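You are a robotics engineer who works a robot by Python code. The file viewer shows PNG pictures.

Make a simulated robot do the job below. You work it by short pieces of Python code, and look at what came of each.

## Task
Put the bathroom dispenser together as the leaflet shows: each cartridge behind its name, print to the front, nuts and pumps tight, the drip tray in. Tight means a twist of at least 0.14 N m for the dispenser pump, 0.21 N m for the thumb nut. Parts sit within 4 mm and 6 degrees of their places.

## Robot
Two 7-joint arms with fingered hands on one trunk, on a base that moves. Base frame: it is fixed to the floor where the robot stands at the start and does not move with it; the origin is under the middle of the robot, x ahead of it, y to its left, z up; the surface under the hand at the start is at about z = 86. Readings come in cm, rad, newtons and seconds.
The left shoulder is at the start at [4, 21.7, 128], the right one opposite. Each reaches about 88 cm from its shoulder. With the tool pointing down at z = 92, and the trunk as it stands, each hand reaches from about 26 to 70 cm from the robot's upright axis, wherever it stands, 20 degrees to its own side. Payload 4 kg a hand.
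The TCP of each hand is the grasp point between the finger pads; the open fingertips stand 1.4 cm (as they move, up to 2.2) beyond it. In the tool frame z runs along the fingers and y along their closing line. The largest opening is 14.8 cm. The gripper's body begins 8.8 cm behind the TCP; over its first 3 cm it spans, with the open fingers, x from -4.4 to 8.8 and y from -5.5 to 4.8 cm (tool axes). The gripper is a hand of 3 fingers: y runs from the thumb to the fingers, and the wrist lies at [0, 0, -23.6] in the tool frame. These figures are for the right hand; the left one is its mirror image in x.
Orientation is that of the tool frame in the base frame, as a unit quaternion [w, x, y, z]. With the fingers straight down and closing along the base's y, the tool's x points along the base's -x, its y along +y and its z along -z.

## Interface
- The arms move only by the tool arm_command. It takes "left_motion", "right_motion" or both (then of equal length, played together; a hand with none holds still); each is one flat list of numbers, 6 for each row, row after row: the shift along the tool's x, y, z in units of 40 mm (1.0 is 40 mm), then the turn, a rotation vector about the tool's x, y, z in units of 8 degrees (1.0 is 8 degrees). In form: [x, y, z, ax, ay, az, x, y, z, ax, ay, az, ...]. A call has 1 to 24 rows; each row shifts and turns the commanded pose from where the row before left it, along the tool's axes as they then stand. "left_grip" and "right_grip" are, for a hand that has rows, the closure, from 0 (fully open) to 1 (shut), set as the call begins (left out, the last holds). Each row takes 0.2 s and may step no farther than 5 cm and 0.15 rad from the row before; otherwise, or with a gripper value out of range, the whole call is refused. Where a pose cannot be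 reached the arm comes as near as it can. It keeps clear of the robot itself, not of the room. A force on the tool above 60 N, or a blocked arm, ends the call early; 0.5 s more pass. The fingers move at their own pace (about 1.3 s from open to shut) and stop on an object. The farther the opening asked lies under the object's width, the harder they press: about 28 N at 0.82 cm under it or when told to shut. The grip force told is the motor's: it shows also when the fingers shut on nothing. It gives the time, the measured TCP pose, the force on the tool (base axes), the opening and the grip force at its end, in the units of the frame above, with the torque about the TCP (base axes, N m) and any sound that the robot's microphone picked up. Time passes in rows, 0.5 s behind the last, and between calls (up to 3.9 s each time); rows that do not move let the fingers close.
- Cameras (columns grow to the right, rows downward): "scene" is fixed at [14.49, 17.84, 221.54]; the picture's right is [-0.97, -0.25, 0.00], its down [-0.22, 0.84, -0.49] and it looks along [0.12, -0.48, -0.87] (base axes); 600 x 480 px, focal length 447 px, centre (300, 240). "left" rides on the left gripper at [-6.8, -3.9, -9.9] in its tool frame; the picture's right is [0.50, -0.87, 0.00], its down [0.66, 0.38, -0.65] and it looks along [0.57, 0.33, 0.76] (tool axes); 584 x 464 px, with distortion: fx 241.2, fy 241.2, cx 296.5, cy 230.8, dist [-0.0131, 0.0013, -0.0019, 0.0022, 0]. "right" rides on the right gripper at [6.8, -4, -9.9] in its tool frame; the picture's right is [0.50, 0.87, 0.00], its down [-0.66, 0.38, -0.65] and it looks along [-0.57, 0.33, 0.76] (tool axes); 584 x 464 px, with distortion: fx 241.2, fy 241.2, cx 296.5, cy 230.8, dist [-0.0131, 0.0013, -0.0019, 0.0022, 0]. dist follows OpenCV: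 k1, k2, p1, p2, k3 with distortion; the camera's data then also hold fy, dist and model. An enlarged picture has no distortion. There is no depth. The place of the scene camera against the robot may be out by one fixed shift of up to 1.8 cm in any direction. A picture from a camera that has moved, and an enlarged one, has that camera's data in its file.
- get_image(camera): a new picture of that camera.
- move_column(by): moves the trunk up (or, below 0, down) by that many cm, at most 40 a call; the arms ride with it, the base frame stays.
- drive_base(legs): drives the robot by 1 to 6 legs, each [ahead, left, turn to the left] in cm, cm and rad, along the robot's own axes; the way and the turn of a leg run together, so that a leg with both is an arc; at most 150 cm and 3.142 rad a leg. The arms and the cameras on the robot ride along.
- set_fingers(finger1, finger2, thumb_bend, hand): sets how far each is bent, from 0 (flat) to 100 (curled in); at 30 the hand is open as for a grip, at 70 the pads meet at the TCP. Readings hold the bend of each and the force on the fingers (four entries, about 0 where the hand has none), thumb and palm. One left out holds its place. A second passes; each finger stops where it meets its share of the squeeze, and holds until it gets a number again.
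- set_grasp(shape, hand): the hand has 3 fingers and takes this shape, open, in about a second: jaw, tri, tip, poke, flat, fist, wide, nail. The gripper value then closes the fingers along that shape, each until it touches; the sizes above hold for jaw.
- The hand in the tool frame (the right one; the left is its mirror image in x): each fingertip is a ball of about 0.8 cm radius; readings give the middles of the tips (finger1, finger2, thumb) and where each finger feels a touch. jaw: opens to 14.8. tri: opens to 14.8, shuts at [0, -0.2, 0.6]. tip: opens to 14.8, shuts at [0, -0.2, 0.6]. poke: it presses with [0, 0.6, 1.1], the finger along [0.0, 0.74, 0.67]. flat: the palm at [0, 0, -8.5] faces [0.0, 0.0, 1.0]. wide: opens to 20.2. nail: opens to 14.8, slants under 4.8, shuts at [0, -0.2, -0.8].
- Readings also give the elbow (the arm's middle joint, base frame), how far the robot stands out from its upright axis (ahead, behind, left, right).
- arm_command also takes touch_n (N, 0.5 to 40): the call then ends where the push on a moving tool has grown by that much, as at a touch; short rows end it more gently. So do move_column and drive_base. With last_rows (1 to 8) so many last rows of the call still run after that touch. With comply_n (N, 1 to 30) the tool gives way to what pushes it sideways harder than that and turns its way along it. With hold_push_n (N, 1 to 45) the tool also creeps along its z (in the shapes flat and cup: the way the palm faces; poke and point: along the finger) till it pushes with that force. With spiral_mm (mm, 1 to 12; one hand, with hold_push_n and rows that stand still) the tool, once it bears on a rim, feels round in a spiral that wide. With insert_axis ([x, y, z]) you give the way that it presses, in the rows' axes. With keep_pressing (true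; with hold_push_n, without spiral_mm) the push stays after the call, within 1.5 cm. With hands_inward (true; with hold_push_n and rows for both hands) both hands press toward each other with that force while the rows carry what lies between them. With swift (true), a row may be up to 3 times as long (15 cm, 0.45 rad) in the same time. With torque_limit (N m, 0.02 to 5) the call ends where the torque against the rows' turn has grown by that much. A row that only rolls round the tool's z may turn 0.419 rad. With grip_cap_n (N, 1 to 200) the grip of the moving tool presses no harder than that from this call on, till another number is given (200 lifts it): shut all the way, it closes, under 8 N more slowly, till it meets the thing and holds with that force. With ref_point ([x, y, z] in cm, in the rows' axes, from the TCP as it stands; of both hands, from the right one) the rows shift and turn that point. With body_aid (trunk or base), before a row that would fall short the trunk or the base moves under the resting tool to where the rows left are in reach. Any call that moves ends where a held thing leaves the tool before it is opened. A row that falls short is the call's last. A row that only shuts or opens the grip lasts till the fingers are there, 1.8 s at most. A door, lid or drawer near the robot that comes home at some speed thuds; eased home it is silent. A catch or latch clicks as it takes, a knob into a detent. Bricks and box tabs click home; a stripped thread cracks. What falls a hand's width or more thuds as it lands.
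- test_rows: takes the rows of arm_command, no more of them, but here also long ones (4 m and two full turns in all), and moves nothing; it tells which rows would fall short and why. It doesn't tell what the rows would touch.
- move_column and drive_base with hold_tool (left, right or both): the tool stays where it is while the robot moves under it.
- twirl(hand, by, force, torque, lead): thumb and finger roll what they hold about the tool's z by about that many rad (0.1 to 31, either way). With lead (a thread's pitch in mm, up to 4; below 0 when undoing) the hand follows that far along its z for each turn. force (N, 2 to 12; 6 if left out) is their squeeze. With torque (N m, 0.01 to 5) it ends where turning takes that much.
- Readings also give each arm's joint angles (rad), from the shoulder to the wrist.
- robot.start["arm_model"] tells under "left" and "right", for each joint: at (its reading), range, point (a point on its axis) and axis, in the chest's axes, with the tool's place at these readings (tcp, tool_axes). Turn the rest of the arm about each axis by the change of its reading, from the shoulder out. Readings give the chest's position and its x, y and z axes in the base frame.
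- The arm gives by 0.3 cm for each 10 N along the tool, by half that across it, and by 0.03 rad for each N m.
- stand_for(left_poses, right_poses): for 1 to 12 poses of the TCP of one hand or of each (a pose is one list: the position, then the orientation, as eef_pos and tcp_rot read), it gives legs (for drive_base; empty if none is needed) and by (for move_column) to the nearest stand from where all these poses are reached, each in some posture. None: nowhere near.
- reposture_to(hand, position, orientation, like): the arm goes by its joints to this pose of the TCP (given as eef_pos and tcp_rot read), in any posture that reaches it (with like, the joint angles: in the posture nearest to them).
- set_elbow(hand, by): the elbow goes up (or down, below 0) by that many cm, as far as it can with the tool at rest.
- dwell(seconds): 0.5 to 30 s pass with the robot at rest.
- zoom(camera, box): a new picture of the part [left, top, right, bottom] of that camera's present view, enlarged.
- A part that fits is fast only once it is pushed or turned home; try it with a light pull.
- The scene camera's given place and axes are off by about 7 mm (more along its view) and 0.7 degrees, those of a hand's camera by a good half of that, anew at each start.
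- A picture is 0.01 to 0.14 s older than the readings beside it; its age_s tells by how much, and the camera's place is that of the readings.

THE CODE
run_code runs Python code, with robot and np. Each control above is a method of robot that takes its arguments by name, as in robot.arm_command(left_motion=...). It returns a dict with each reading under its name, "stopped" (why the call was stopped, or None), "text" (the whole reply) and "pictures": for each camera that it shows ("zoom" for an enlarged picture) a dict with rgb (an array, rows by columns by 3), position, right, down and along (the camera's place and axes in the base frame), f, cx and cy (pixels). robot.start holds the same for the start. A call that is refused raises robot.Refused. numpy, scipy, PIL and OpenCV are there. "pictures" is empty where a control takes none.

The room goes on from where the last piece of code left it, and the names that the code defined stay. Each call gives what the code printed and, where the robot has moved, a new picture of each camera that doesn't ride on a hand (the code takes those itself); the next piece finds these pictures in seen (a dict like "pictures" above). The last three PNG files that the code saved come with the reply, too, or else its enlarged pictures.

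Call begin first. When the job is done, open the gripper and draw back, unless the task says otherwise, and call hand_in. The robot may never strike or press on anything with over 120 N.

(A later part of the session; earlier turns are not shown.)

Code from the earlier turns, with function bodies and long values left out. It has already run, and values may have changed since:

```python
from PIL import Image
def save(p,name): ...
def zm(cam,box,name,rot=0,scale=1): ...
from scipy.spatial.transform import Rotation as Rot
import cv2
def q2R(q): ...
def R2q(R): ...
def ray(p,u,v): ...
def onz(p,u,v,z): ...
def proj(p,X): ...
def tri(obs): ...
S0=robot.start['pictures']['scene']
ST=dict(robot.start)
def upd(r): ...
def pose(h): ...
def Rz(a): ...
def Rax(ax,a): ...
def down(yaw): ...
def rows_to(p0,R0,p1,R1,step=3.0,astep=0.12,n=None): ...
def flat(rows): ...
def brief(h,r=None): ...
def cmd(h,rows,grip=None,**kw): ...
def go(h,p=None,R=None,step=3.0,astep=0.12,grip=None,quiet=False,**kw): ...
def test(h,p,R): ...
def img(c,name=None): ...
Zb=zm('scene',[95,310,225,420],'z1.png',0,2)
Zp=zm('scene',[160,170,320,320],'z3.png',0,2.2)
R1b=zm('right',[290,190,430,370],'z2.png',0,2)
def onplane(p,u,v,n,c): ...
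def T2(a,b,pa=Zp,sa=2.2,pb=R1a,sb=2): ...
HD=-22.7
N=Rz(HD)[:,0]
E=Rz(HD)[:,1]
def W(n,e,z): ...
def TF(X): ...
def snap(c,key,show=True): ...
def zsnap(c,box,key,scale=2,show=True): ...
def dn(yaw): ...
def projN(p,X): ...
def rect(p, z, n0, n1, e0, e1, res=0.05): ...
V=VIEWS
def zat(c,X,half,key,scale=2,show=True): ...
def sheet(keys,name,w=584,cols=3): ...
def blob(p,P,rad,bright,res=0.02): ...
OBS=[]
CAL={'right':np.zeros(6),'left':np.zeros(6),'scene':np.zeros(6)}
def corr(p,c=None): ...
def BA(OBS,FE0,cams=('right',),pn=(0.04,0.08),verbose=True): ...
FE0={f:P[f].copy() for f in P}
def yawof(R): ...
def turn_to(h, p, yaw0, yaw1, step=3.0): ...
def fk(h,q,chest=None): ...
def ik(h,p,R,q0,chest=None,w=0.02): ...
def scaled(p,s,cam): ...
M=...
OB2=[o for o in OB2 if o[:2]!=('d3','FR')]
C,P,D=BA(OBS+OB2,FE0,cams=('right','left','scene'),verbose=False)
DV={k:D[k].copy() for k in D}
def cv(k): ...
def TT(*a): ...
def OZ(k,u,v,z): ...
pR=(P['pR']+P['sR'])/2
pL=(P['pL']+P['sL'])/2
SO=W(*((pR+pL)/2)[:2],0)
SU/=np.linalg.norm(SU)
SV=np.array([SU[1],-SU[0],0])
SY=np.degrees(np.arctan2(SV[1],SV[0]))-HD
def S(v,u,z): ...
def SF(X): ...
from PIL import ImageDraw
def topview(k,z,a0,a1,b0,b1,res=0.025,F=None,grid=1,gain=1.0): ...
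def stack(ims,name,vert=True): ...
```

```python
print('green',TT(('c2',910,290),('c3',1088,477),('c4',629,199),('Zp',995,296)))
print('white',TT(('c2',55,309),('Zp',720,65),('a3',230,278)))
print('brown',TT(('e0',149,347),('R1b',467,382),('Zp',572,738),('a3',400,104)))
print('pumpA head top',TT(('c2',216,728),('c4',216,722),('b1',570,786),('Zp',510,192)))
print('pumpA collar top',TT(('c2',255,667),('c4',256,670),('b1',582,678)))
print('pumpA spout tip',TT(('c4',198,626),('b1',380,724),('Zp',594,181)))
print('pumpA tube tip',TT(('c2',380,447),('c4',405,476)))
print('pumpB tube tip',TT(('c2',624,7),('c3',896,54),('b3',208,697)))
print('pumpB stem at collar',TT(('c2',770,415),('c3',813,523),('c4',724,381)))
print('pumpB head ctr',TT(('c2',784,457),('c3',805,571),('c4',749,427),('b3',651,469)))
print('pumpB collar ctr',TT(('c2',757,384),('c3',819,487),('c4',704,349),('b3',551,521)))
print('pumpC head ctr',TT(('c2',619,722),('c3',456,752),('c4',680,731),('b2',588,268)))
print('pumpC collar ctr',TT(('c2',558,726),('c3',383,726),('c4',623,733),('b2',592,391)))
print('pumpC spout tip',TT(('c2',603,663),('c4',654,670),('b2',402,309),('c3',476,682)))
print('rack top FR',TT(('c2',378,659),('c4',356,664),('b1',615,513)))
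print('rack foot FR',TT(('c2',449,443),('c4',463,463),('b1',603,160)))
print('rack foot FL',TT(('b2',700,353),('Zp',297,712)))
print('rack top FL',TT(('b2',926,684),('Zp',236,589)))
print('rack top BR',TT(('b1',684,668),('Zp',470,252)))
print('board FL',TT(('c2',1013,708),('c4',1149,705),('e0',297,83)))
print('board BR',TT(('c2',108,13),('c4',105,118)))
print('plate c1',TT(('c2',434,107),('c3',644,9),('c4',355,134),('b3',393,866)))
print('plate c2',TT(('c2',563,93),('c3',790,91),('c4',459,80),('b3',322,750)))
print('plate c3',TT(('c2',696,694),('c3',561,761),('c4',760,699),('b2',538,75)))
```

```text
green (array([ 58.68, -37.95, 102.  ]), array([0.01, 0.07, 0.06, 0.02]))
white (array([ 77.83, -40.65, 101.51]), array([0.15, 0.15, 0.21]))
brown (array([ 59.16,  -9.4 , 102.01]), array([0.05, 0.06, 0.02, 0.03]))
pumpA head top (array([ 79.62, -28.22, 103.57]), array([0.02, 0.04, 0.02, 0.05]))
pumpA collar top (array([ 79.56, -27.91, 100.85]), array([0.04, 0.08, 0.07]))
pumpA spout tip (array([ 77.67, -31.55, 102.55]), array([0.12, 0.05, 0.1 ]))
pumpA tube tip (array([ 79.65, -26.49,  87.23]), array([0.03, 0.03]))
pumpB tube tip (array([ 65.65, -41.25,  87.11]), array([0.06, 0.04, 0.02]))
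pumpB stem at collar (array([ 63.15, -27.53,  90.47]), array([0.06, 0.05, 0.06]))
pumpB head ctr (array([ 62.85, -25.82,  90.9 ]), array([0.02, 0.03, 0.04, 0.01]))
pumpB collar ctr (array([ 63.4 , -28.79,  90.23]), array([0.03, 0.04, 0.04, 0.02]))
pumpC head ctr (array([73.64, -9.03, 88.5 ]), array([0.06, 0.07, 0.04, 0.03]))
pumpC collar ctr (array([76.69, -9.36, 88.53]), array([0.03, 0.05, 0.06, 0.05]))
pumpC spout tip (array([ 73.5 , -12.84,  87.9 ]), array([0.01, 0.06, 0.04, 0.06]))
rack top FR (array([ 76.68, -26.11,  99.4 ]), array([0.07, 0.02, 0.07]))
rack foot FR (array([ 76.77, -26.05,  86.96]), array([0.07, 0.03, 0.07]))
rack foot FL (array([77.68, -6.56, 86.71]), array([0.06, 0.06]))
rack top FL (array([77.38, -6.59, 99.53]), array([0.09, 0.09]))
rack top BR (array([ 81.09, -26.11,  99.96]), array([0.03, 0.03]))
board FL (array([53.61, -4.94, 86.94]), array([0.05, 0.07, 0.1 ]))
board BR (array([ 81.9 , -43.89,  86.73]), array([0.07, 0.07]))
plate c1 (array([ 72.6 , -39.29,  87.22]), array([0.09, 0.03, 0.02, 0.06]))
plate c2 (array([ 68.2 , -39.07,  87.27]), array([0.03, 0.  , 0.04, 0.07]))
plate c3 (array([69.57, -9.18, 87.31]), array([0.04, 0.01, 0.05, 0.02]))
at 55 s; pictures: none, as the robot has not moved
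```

```python
print(OZ('c2',55,309,102),OZ('Zp',720,65,102),OZ('a3',230,278,102))
ims=[topview(k,99.4,a-4.5,a+4.5,b-4.5,b+4.5,res=0.022,gain=1.6) for k,a,b in [('c2',58.7,-38),('c4',58.7,-38),('Zp',58.7,-38)]]
stack(ims,'t1.png',False)
ims=[topview(k,99.4,a-4.5,a+4.5,b-4.5,b+4.5,res=0.022,gain=1.6) for k,a,b in [('e0',59.2,-9.4),('R1b',59.2,-9.4),('Zp',59.2,-9.4)]]
stack(ims,'t2.png',False)
ims=[topview(k,99.4,a-4.5,a+4.5,b-4.5,b+4.5,res=0.022,gain=1.0) for k,a,b in [('c2',77.6,-40.6),('c0',77.6,-40.6),('Zp',77.6,-40.6)]]
stack(ims,'t3.png',False)
```

```text
[ 77.62 -40.76 102.  ] [ 77.58 -40.57 102.  ] [ 77.05 -40.   102.  ]
at 55 s; pictures: t1.png, t2.png, t3.png
```

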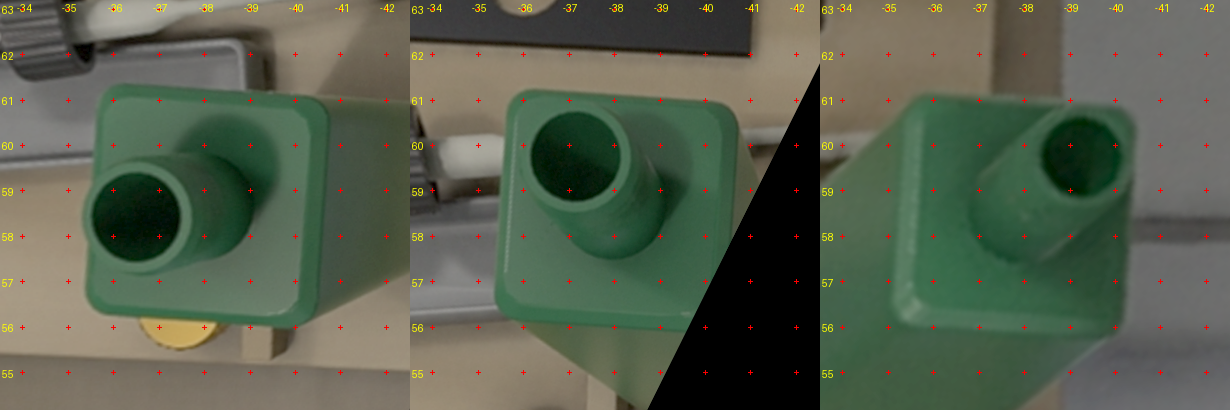

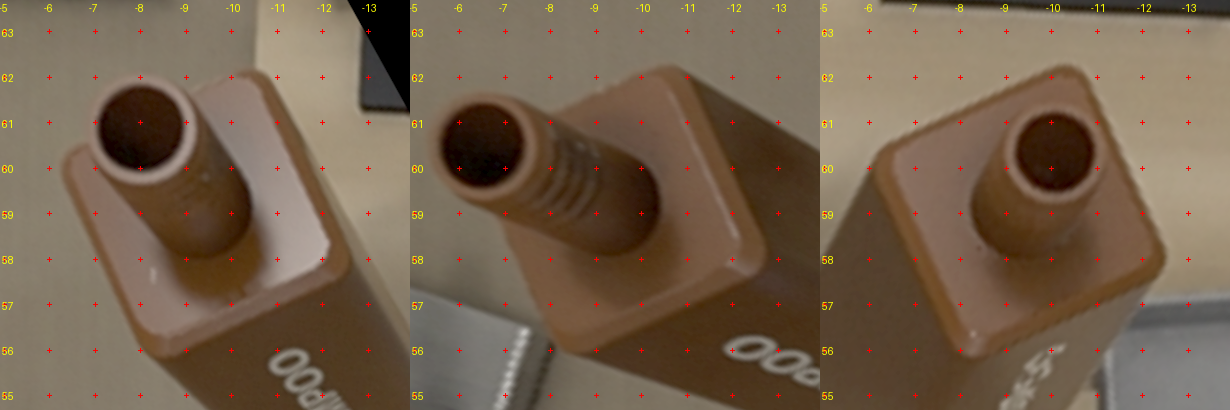

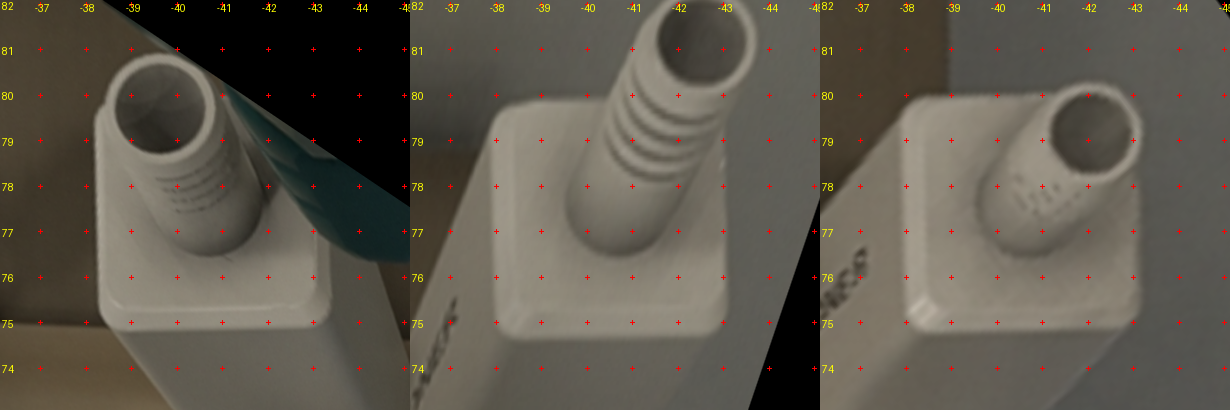

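```python
go('right',W(40,-48,122),dn(60))
q0=np.array(ST['right_joint angles']); print(q0)
q1,e=ik('right',W(42,-42,122),dn(60),[1.7,1.2,-1.4,2.1,-2.0,2.4,0]); print(q1,e)
for s in np.linspace(0,1,9):
    p,R,pts=fk('right',q0+(q1-q0)*s); print(TF(p),R[:,2],TF(pts[3]))
```

```text
right p [ 18.25 -59.56 122.14] z [-0.  0. -1.] y [-0.61  0.8   0.  ] F [0.2, 0.5, 1.0] T [-0.01, 0.0, -0.02] w 14.8 gf 0.1 stop None
   err [-0.13  0.16  0.14] deg 0.26
[-0.23  1.79  0.68  2.02 -2.05  2.35  0.26]
[ 1.94  1.28 -1.38  2.07 -2.28  2.62  0.32] 1.275394627786839e-05
[ 39.36 -47.63 122.39] [-0.  0. -1.] [ 16.22 -60.49 137.11]
[ 37.87 -48.98 121.5 ] [ 0.02  0.04 -1.  ] [ 14.15 -61.15 135.1 ]
[ 37.14 -49.25 120.23] [ 0.04  0.08 -1.  ] [ 13.33 -61.59 132.68]
[ 37.21 -48.58 119.01] [ 0.06  0.13 -0.99] [ 13.76 -61.79 130.39]
[ 37.95 -47.24 118.23] [ 0.07  0.16 -0.98] [ 15.28 -61.75 128.71]
[ 39.08 -45.56 118.1 ] [ 0.06  0.17 -0.98] [ 17.54 -61.46 128.04]
[ 40.29 -43.91 118.72] [ 0.05  0.15 -0.99] [ 20.07 -60.95 128.61]
[ 41.33 -42.63 120.05] [ 0.02  0.09 -1.  ] [ 22.34 -60.26 130.45]
[ 42. -42. 122.] [-0. -0. -1.] [ 23.85 -59.43 133.42]
at 58 s; pictures: scene
```

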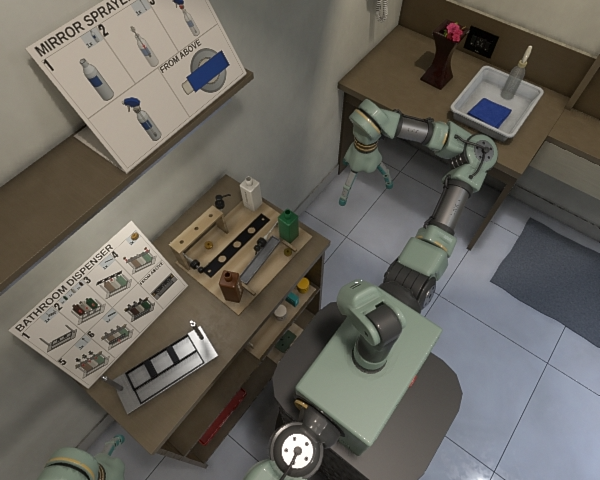

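```python
r=upd(robot.reposture_to(hand='right',position=[float(x) for x in W(42,-42,122)],orientation=R2q(dn(60)),like=[float(x) for x in q1]))
print(ST['right_joint angles']); brief('right')
Z6=[[0]*6]
for shape in ['jaw','tip','nail']:
    upd(robot.set_grasp(shape=shape,hand='right'))
    print(shape)
    for g in [0,0.4,0.6,0.7,0.8,0.9,1.0]:
        cmd('right',Z6*3,g)
        print(g,ST['right_grip_width'],ST['right_bend'],ST['right_fingertips'],ST['right_finger_force'])
        if g==0.8: snap('right','g_'+shape)
```

```text
[1.904, 1.283, -1.335, 2.091, -2.293, 2.649, 0.323]
right p [ 22.67 -54.93 122.03] z [ 0.  0. -1.] y [-0.6  0.8  0. ] F [0.3, 0.2, 0.4] T [0.03, 0.03, 0.04] w 14.8 gf 0.1 stop None
jaw
0 14.8 [30.0, 30.0, 30.0] [[7.14, 4.06, 0.61], [-7.09, 4.14, 0.62], [-0.1, -8.24, 0.58]] 0.0
0.4 8.87 [46.0, 46.0, 46.0] [[4.56, 2.58, 0.64], [-4.54, 2.54, 0.57], [-0.03, -5.25, 0.56]] 0.0
0.6 5.78 [54.0, 54.0, 54.0] [[3.2, 1.83, 0.62], [-3.2, 1.8, 0.56], [0.0, -3.76, 0.61]] 0.0
0.7 4.29 [58.0, 58.0, 58.0] [[2.49, 1.5, 0.61], [-2.44, 1.52, 0.59], [-0.01, -2.94, 0.62]] 0.1
0.8 3.04 [62.0, 62.0, 62.0] [[2.0, 1.04, 0.54], [-2.02, 1.1, 0.64], [-0.02, -2.24, 0.62]] 0.0
0.9 1.52 [66.0, 66.0, 66.0] [[1.26, 0.7, 0.59], [-1.34, 0.72, 0.58], [-0.02, -1.45, 0.53]] 0.0
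1.0 0.0 [71.0, 71.0, 71.0] [[0.55, 0.34, 0.51], [-0.5, 0.36, 0.58], [0.01, -0.58, 0.52]] 28.2
tip
0 14.75 [30.0, 30.0, 30.0] [[7.02, 4.12, 0.65], [-7.13, 4.15, 0.6], [-0.05, -8.15, 0.54]] 0.1
0.4 8.84 [46.0, 46.0, 46.0] [[4.51, 2.58, 0.58], [-4.49, 2.58, 0.56], [0.04, -5.25, 0.57]] 0.1
0.6 5.83 [54.0, 54.0, 54.0] [[3.19, 1.9, 0.57], [-3.22, 1.84, 0.64], [-0.01, -3.71, 0.58]] 0.1
0.7 4.43 [58.0, 58.0, 58.0] [[2.56, 1.43, 0.61], [-2.45, 1.57, 0.61], [-0.02, -3.08, 0.67]] 0.1
0.8 2.94 [62.0, 62.0, 62.0] [[1.94, 1.22, 0.61], [-1.85, 1.11, 0.52], [-0.01, -2.24, 0.6]] 0.0
0.9 1.57 [67.0, 67.0, 66.0] [[1.31, 0.78, 0.53], [-1.31, 0.7, 0.63], [-0.02, -1.54, 0.65]] 0.0
1.0 0.01 [70.0, 71.0, 70.0] [[0.52, 0.29, 0.57], [-0.54, 0.35, 0.59], [0.02, -0.53, 0.66]] 28.2
nail
0 14.74 [30.0, 30.0, 30.0] [[7.08, 4.12, 0.61], [-7.06, 4.02, 0.63], [0.02, -8.22, 0.68]] 0.1
0.4 9.0 [46.0, 46.0, 46.0] [[4.49, 2.62, 0.63], [-4.48, 2.6, 0.65], [0.04, -5.38, 0.61]] 0.1
0.6 5.86 [58.0, 57.0, 47.0] [[2.99, 1.68, -0.17], [-2.99, 1.81, -0.29], [0.06, -3.54, -0.11]] 0.0
0.7 4.29 [62.0, 62.0, 51.0] [[2.61, 1.49, -0.78], [-2.7, 1.51, -0.78], [-0.01, -3.0, -0.75]] 0.0
0.8 2.86 [67.0, 67.0, 56.0] [[1.99, 1.08, -0.81], [-1.87, 1.11, -0.83], [0.08, -2.32, -0.79]] 0.1
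0.9 1.48 [72.0, 71.0, 59.0] [[1.26, 0.76, -0.82], [-1.29, 0.85, -0.85], [-0.07, -1.65, -0.84]] 0.1
1.0 0.04 [75.0, 75.0, 84.0] [[0.5, 0.27, -0.78], [-0.61, 0.37, -0.78], [0.02, -0.6, -0.88]] 28.3
at 96 s; pictures: scene, g_jaw.png, g_tip.png, g_nail.png
```

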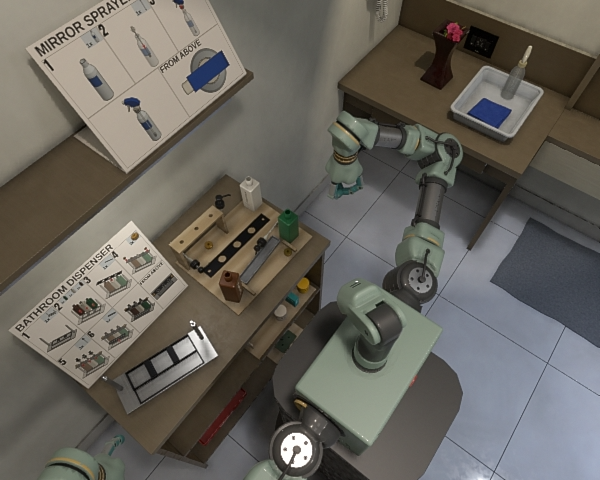

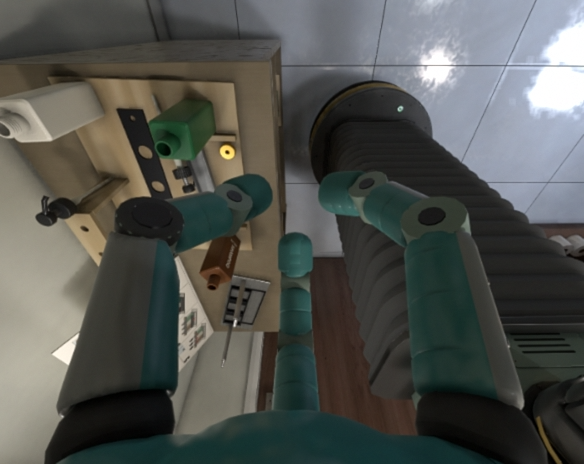

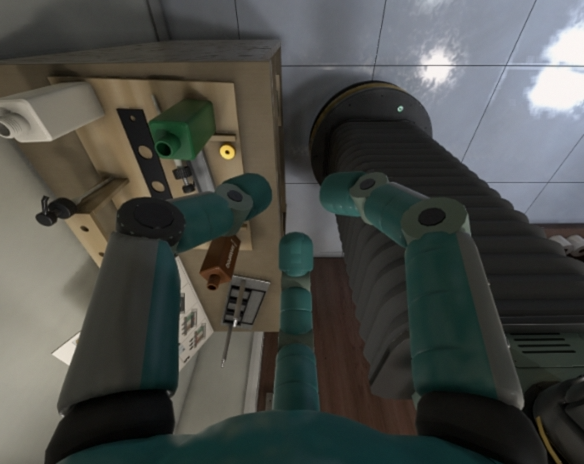

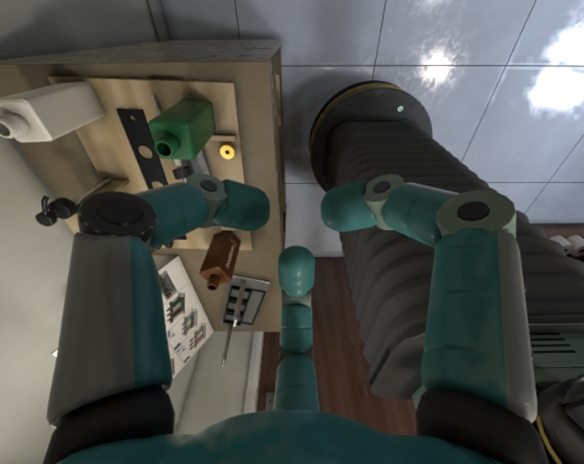

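```python
go('right',W(42,-42,122),Rax(E,-60)@dn(90),grip=0.72)
zat('scene',pose('right')[0],45,'h1',1.5)
upd(robot.set_grasp(shape='jaw',hand='right')); cmd('right',Z6*3,0.72)
zat('scene',pose('right')[0],45,'h2',1.5)
go('right',W(44,-35,118),dn(60))
```

```text
right p [ 22.5  -55.12 122.05] z [ 0.46 -0.26 -0.85] y [-0.66  0.54 -0.52] F [0.2, 0.4, -0.5] T [-0.01, 0.0, 0.02] w 3.98 gf 0.0 stop None
   err [-0.04 -0.17  0.05] deg 31.57
right p [ 27.2  -48.97 118.16] z [ 0.  0. -1.] y [-0.6  0.8  0. ] F [0.2, 0.1, 0.6] T [0.01, -0.01, 0.0] w 4.08 gf 0.0 stop None
   err [0.12 0.3  0.16] deg 0.10
at 104 s; pictures: scene, h1.png, h2.png
```

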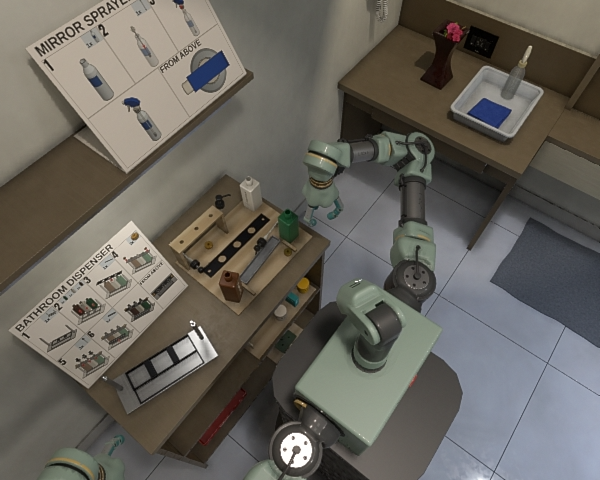

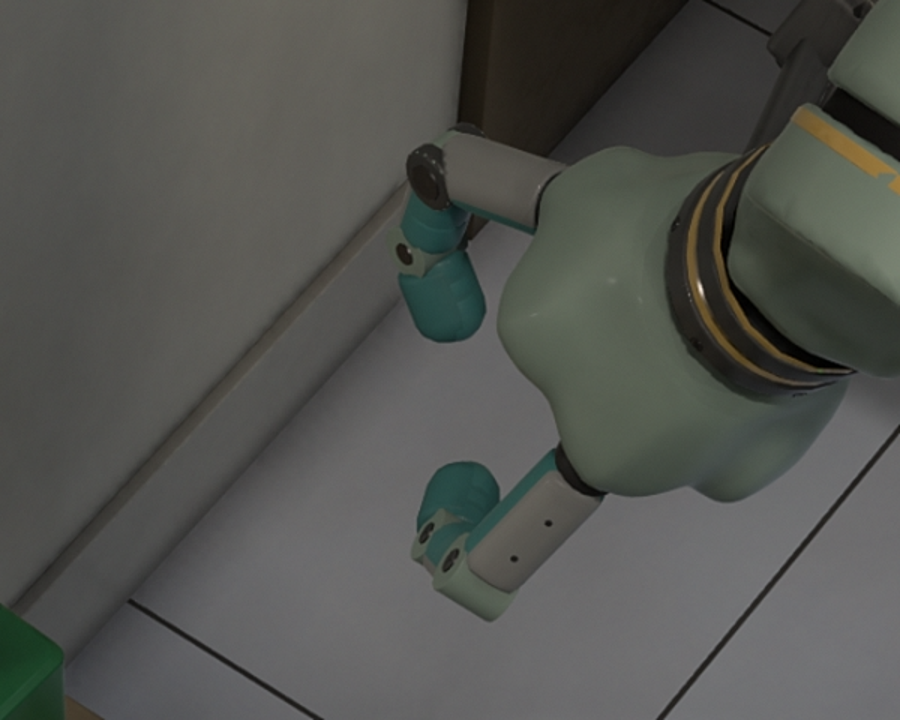

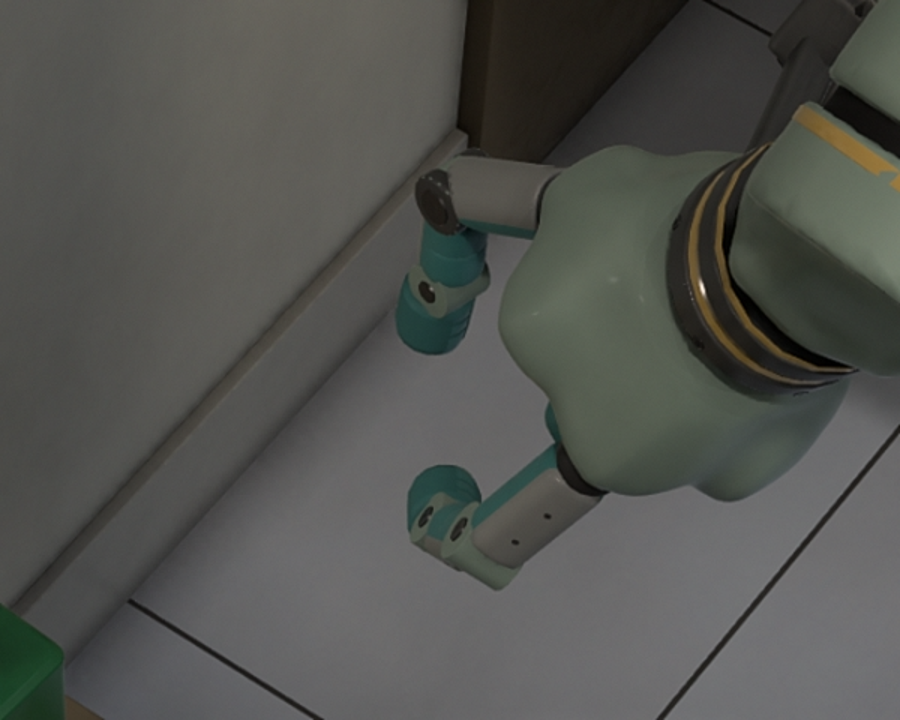

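```python
print(TF(np.array(ST['left_elbow'])),TF(pose('left')[0]),TF(np.array(ST['robot x, y, heading'])))
r=test('right',W(59.16,-9.4,110),dn(39)); print({k:v for k,v in r.items() if k not in('text','pictures')})
r=test('right',W(64,27,110),dn(0)); print({k:v for k,v in r.items() if k not in('text','pictures')})
snap('left','l3')
V['S0']=dict(S0,cam='scene')
print(OZ('S0',330,241,86.1),OZ('S0',152,456,86.1),OZ('S0',228,173,86.1))
print(TT(('d0',1085,237),('d2',0,97)))
# finger joints in the tool frame
p=cv('g_jaw'); t,Rt=p['tcp']
for name,uv,off in [('pip',(431,217),1.0),('dip',(367,184),0.85)]:
    o,d=ray(p,*uv); o=Rt.T@(o-t); d=Rt.T@d; nn=np.array([0.5,-0.866,0]); X=o+d*(off-o@nn)/(d@nn); print(name,X@np.array([.866,.5,0]),X[2])
p=cv('g_nail'); t,Rt=p['tcp']
for name,uv,off in [('pip',(474,211),1.0),('dip',(380,187),0.85)]:
    o,d=ray(p,*uv); o=Rt.T@(o-t); d=Rt.T@d; nn=np.array([0.5,-0.866,0]); X=o+d*(off-o@nn)/(d@nn); print(name,X@np.array([.866,.5,0]),X[2])
```

```text
[ 14.38  54.14 129.85] [ 38.05  43.92 117.76] [ 8.17 -3.75 -0.4 ]
every row is in reach
right fingertips at the last pose, as now bent (base frame): [[48.2, -31.1, 109.2], [53.0, -29.7, 109.2], [51.7, -34.5, 109.2]]
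{'stopped': None, 'every row is in reach': '', 'right fingertips at the last pose, as now bent (base frame)': [[48.2, -31.1, 109.2], [53.0, -29.7, 109.2], [51.7, -34.5, 109.2]]}
right hand would fall short: row 5, 6 (row 5: joint 2 at its end (1 is at the shoulder); short by 2.0 cm and 0.035 rad; no clear posture reaches the last pose from here; it does with the base 14.1 cm ahead and 14.1 to the left; with body_aid the robot looks for a place from which the rows are in reach)
right fingertips at the last pose, as now bent (base frame): [[67.7, 2.2, 109.2], [72.3, 0.2, 109.2], [68.4, -2.7, 109.2]]
{'stopped': None, 'right hand would fall short': 'row 5, 6 (row 5: joint 2 at its end (1 is at the shoulder); short by 2.0 cm and 0.035 rad; no clear posture reaches the last pose from here; it does with the base 14.1 cm ahead and 14.1 to the left; with body_aid the robot looks for a place from which the rows are in reach)', 'right fingertips at the last pose, as now bent (base frame)': [[67.7, 2.2, 109.2], [72.3, 0.2, 109.2], [68.4, -2.7, 109.2]]}
[ 46.15 -45.25  86.1 ] [45.81 40.45 86.1 ] [ 95.51 -46.47  86.1 ]
(array([45.59, 39.84, 79.15]), array([1.38, 1.38]))
pip 5.211309858968641 -4.070317717967
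dip 3.976111671471137 -0.8006301749131435
pip 6.168284074957573 -4.445654124493734
dip 4.368602752453562 -1.3874460065631897
at 104 s; pictures: scene, l3.png
```

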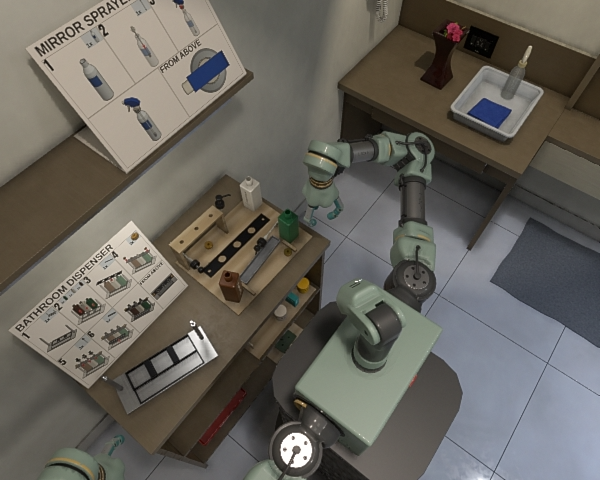

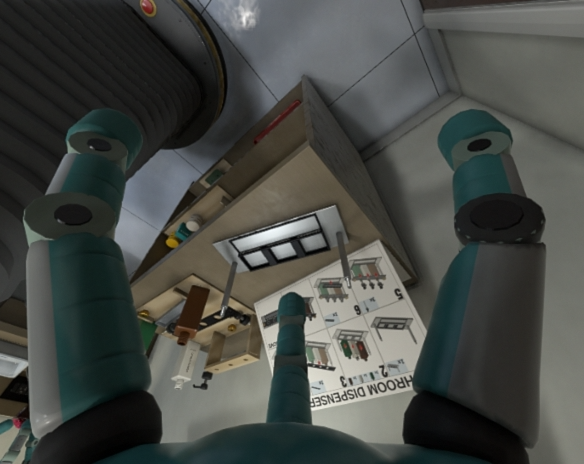

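```python
print(OZ('l3',437,97,0),OZ('l3',415,10,0),OZ('l3',365,152,0))
def reach(h,p,R):
    p0,R0=pose(h); rows=rows_to(p0,R0,p,R,8,0.3)
    r=robot.test_rows(**{h+'_motion':flat(rows[:24])}); return ('every row is in reach' in r['text']),r['text']
go0=go
def go(h,p=None,R=None,force=False,**kw):
    p0,R0=pose(h)
    p=p0 if p is None else np.array(p,float); R=R0 if R is None else R
    if not force and (np.linalg.norm(p-p0)>3 or np.linalg.norm(Rot.from_matrix(R0.T@R).as_rotvec())>0.15):
        ok,t=reach(h,p,R)
        if not ok: raise RuntimeError(t)
    r=go0(h,p,R,**kw)
    if 'out of reach' in r['text']: print([l for l in r['text'].split('\n') if 'out of reach' in l])
    if 'sound' in r['text'] or 'heard' in r['text']: print([l for l in r['text'].split('\n') if 'sound' in l or 'heard' in l])
    return r
go('left',W(38,44,118),Rax(E,-30)@dn(210)); snap('left','l4')
go('left',W(38,44,118),dn(245)); snap('left','l5')
```

```text
[95.94 82.86  0.  ] [59.45 86.89  0.  ] [97.98 43.22  0.  ]
left p [ 52.03  25.96 118.22] z [ 0.46 -0.19 -0.87] y [ 0.07 -0.97  0.25] F [0.4, -0.9, -0.2] T [0.01, -0.05, 0.01] w 14.81 gf 0.1 stop None
   err [-0.01  0.03  0.22] deg 0.37
left p [ 52.08  26.01 118.07] z [ 0.01 -0.   -1.  ] y [ 0.68 -0.74  0.01] F [-0.6, 0.1, -1.2] T [-0.03, 0.01, -0.01] w 14.81 gf 0.0 stop None
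   err [0.04 0.08 0.07] deg 0.42
at 108 s; pictures: scene, l4.png, l5.png
```

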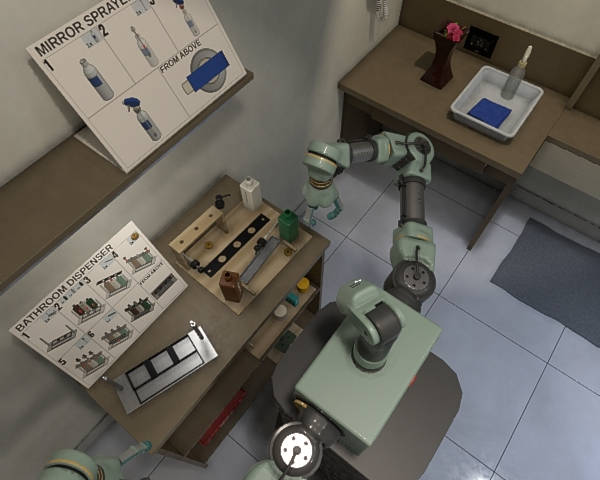

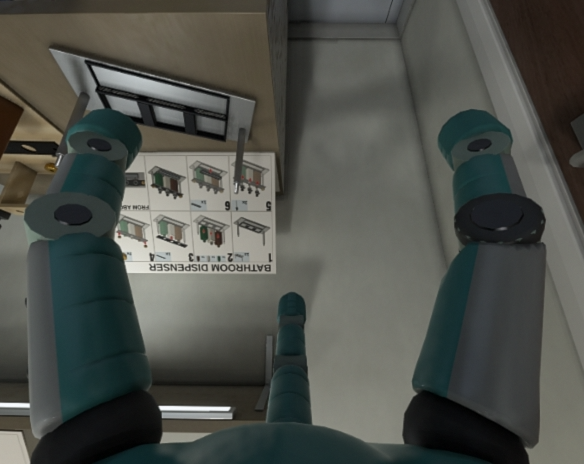

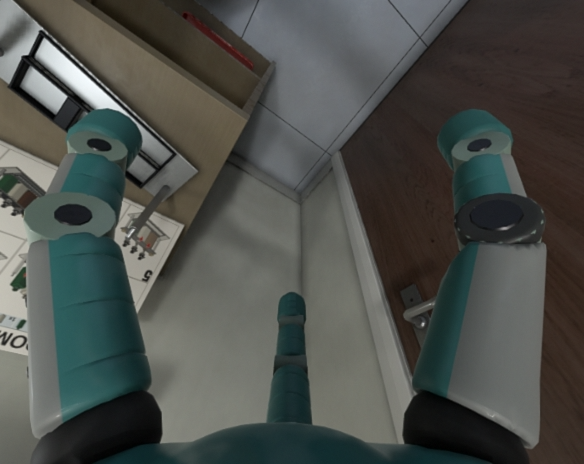

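```python
print(OZ('l5',300,194,0),OZ('l5',333,155,0),OZ('l5',465,0,0))
print('wall edge',TF(onplane(cv('l4'),200,386,N,96.5)),TF(onplane(cv('S0'),0,192,N,96.5)),TF(onplane(cv('S0'),60,140,N,96.5)))
for z in [136,138,140,142]:
    print(z,OZ('l4',200,427,z),OZ('l4',200,433,z),OZ('l4',200,412,z),OZ('S0',100,200,z),OZ('S0',252,72,z))
zsnap('left',[380,230,480,370],'t1',1)
```

```text
[96.58 88.72  0.  ] [65.64 88.67  0.  ] [-10.89  88.68   0.  ]
wall edge [ 96.5   20.46 139.84] [ 96.5   16.68 141.86] [ 96.5   -0.89 143.48]
136 [ 62.53  32.68 136.  ] [ 60.92  33.28 136.  ] [ 67.43  30.85 136.  ] [ 81.65   3.21 136.  ] [ 81.66 -52.84 136.  ]
138 [ 67.96  30.9  138.  ] [ 66.1   31.59 138.  ] [ 73.59  28.8  138.  ] [ 79.89   3.66 138.  ] [ 79.9  -51.09 138.  ]
140 [ 73.38  29.12 140.  ] [ 71.29  29.9  140.  ] [ 79.76  26.74 140.  ] [ 78.12   4.11 140.  ] [ 78.14 -49.35 140.  ]
142 [ 78.81  27.34 142.  ] [ 76.47  28.21 142.  ] [ 85.92  24.68 142.  ] [ 76.36   4.57 142.  ] [ 76.37 -47.61 142.  ]
at 108 s; pictures: t1.png
```

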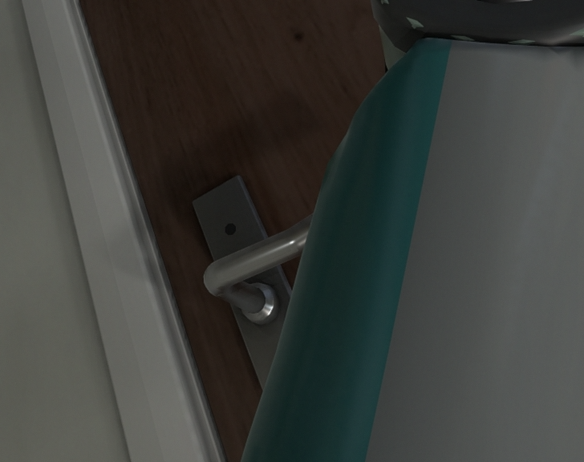

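```python
go('left',W(42,24,112),dn(190))
print(ST['stands out'],TF(np.array(ST['left_elbow'])),ST['left_joint angles'])
r=upd(robot.set_elbow(hand='left',by=-10)); print(ST['stands out'],TF(np.array(ST['left_elbow'])),ST['left_joint angles'])
def G(w): return float(np.clip(1-w/14.8,0,1))
go('right',W(59.16,-9.4,112),dn(39.2),grip=G(5.5))
go('right',W(59.16,-9.4,105),dn(39.2))
zat('right',W(59.16,-9.4,101),110,'k1')
```

```text
left p [ 47.93   5.89 112.03] z [ 0.    0.01 -1.  ] y [-0.22 -0.98 -0.01] F [0.2, 0.0, -0.6] T [0.01, 0.01, 0.02] w 14.81 gf 0.1 stop None
   err [-0.08 -0.04  0.03] deg 0.36
[42.9, 27.6, 59.7, 60.5] [ 30.9   48.83 129.66] [1.559, 1.105, -1.286, 2.368, -2.164, 2.208, 2.243]
[42.9, 27.6, 58.3, 60.5] [ 32.7   47.01 122.39] [1.147, 0.979, -0.752, 2.368, -2.697, 2.854, 1.787]
right p [ 50.99 -31.62 111.88] z [-0.01 -0.   -1.  ] y [-0.28  0.96  0.  ] F [0.1, 0.1, -0.5] T [-0.01, -0.05, -0.01] w 5.52 gf 0.0 stop None
   err [ 0.04 -0.12 -0.12] deg 0.35
right p [ 50.94 -31.48 104.8 ] z [ 0.01  0.   -1.  ] y [-0.28  0.96 -0.  ] F [0.6, -0.4, -0.1] T [0.0, 0.0, 0.0] w 5.52 gf 0.1 stop None
   err [-0.01  0.02 -0.2 ] deg 0.35
at 117 s; pictures: scene, k1.png
```

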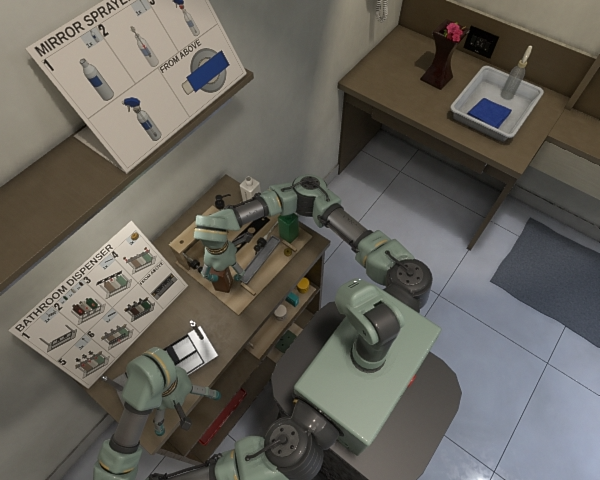

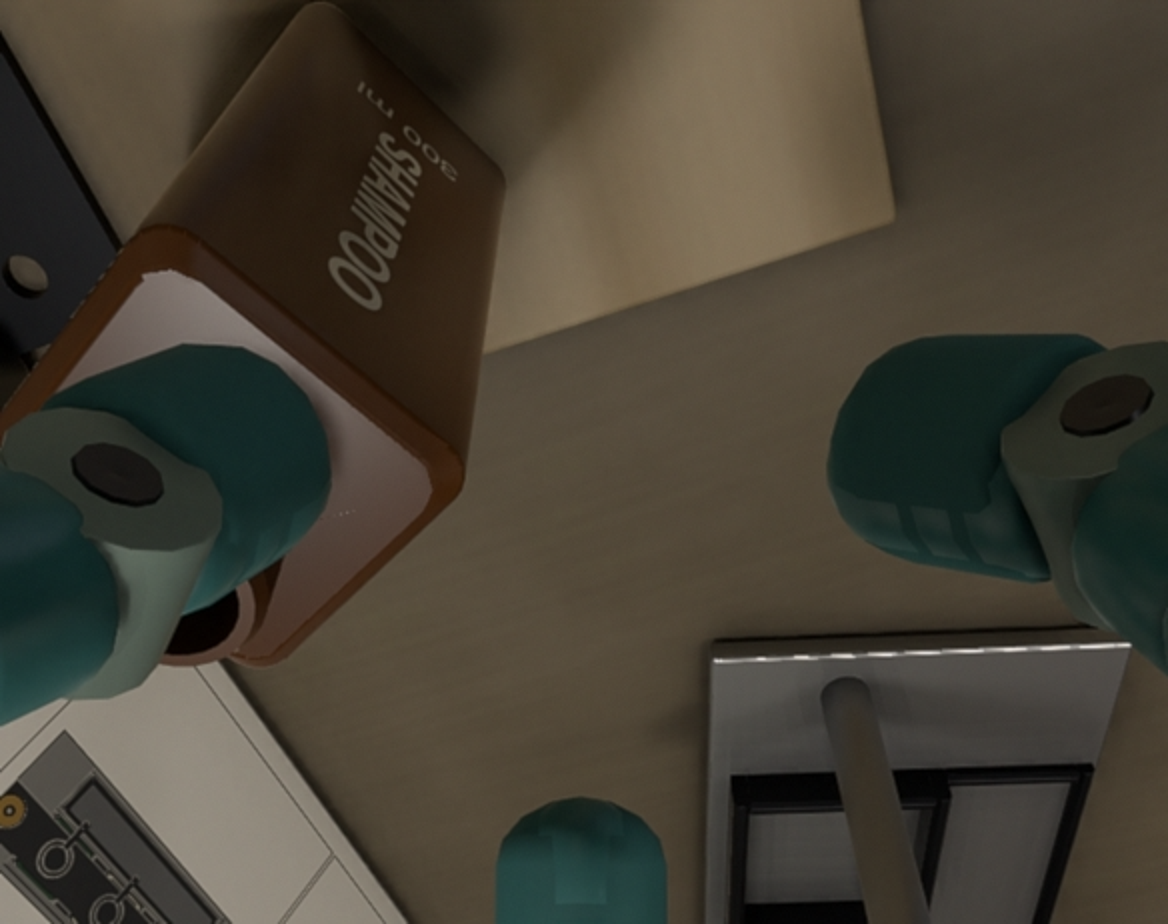

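```python
print('h5',OZ('k1',26,274,87.15),'board FL',OZ('k1',893,218,86.9),'stand BR',OZ('k1',712,660,87.0),'FR',OZ('k1',1131,645,87))
print('neck',OZ('k1',185,615,102),'bottom corners',OZ('k1',320,3,86.9),OZ('k1',503,180,86.9))
print(TF(pose('right')[0]),TF(cv('k1')['position']))
print(proj(cv('k1'),W(59.16,-9.4,102)))
zm('scene',[190,230,290,320],'z1.png',0,1.5)
print(ST['text'])
```

```text
h5 [ 71.73 -10.83  87.15] board FL [53.7 -5.1 86.9] stand BR [60.92  5.02 87.  ] FR [50.05  8.63 87.  ]
neck [ 64.25  -9.75 102.  ] bottom corners [ 63.2  -13.17  86.9 ] [61.21 -8.84 86.9 ]
[ 59.14  -9.38 104.8 ] [ 56.43 -16.57 114.47]
[585.39 508.53]
time: 116.5
left_eef_pos: [48.0, 5.93, 111.96]
left_tcp_rot: [-0.002, 0.994, -0.111, 0.0]
left_force: [0.0, -0.3, -0.5]
left_ft_torque: [0.01, 0.02, 0.0]
left_grip_width: 14.81
left_finger_force: 0.0
left_shape: jaw
left_bend: [30.0, 30.0, 30.0]
left_finger forces: [0.0, 0.0, 0.0, 0.0, 0.0, 0.0]
left_fingertips: [[-7.06, 4.09, 0.53], [7.05, 4.12, 0.61], [-0.02, -8.21, 0.65]]
left_joint angles: [1.196, 0.979, -0.763, 2.363, -2.676, 2.878, 1.782]
left_elbow: [48.68, 30.39, 122.21]
right_eef_pos: [50.94, -31.48, 104.8]
right_tcp_rot: [0.003, -0.144, 0.99, 0.0]
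right_force: [0.6, -0.4, -0.1]
right_ft_torque: [0.0, 0.0, 0.0]
right_grip_width: 5.52
right_finger_force: 0.1
right_shape: jaw
right_bend: [55.0, 55.0, 55.0]
right_finger forces: [0.0, 0.1, 0.0, 0.0, 0.0, 0.0]
right_fingertips: [[3.17, 1.76, 0.55], [-3.1, 1.84, 0.53], [-0.02, -3.55, 0.61]]
right_joint angles: [1.44, 0.33, -1.356, 1.609, -2.45, 2.162, 1.388]
right_elbow: [30.15, -50.06, 124.19]
right joints allow a turn about the tool's z of: [1.92, -4.538]
trunk travel left (down, up): [-45.5, 5.0]
robot x, y, heading: [6.09, -6.61, -0.397]
stands out: [56.9, 27.6, 58.4, 37.4]
chest position: [6.2, -6.76, 127.99]
chest axes: [[0.9225, -0.3859, -0.0045], [0.3859, 0.9225, -0.0011], [0.0045, -0.0007, 1.0]]
at 117 s; pictures: z1.png
```

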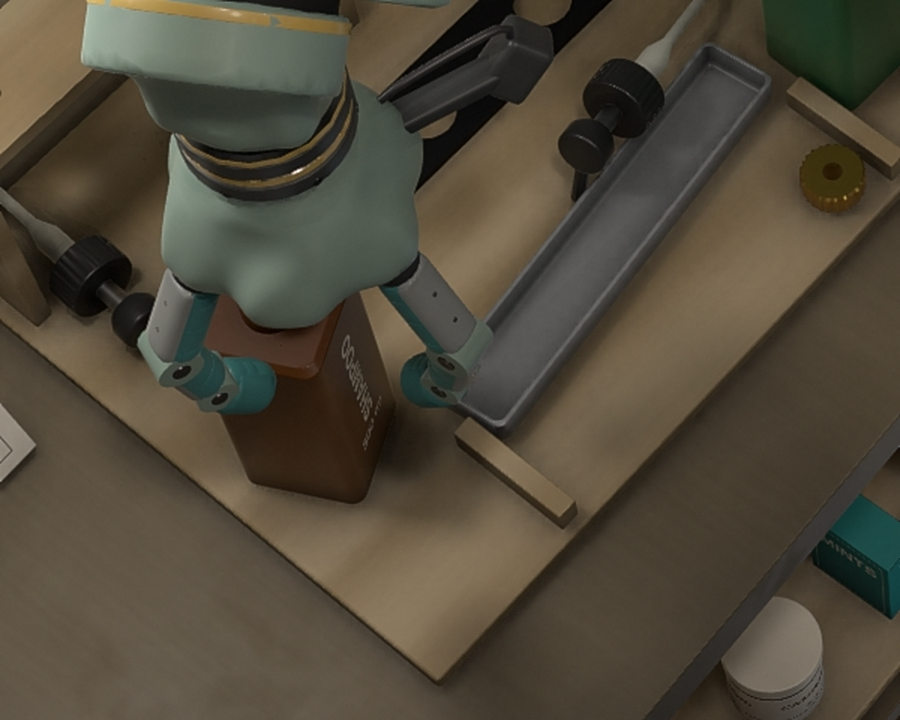

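```python
go('right',W(59.16,-9.4,109),dn(39.2))
go('right',W(60,-11,109),dn(0))
zat('right',W(64.2,-9.8,98),110,'k2')
go('right',W(62,-14,109),dn(55))
zat('right',W(64.2,-9.8,98),110,'k3')
Zq=zsnap('scene',[160,170,320,320],'Zq',2)
```

```text
right p [ 50.92 -31.49 109.13] z [ 0.01  0.   -1.  ] y [-0.28  0.96 -0.  ] F [0.5, 0.0, -0.1] T [0.0, 0.02, 0.0] w 5.52 gf 0.1 stop None
   err [-0.03  0.01  0.13] deg 0.35
right p [ 51.15 -33.31 109.05] z [-0.01 -0.   -1.  ] y [ 0.39  0.92 -0.  ] F [0.0, -0.6, 0.5] T [-0.02, 0.01, 0.0] w 5.52 gf 0.1 stop None
   err [ 0.04 -0.01  0.05] deg 0.49
right p [ 51.73 -36.94 108.87] z [-0.  0. -1.] y [-0.53  0.85  0.  ] F [-0.2, 0.2, -0.7] T [-0.03, 0.0, 0.0] w 5.52 gf 0.1 stop None
   err [-0.06 -0.1  -0.13] deg 0.12
at 122 s; pictures: scene, k2.png, k3.png, Zq.png
```

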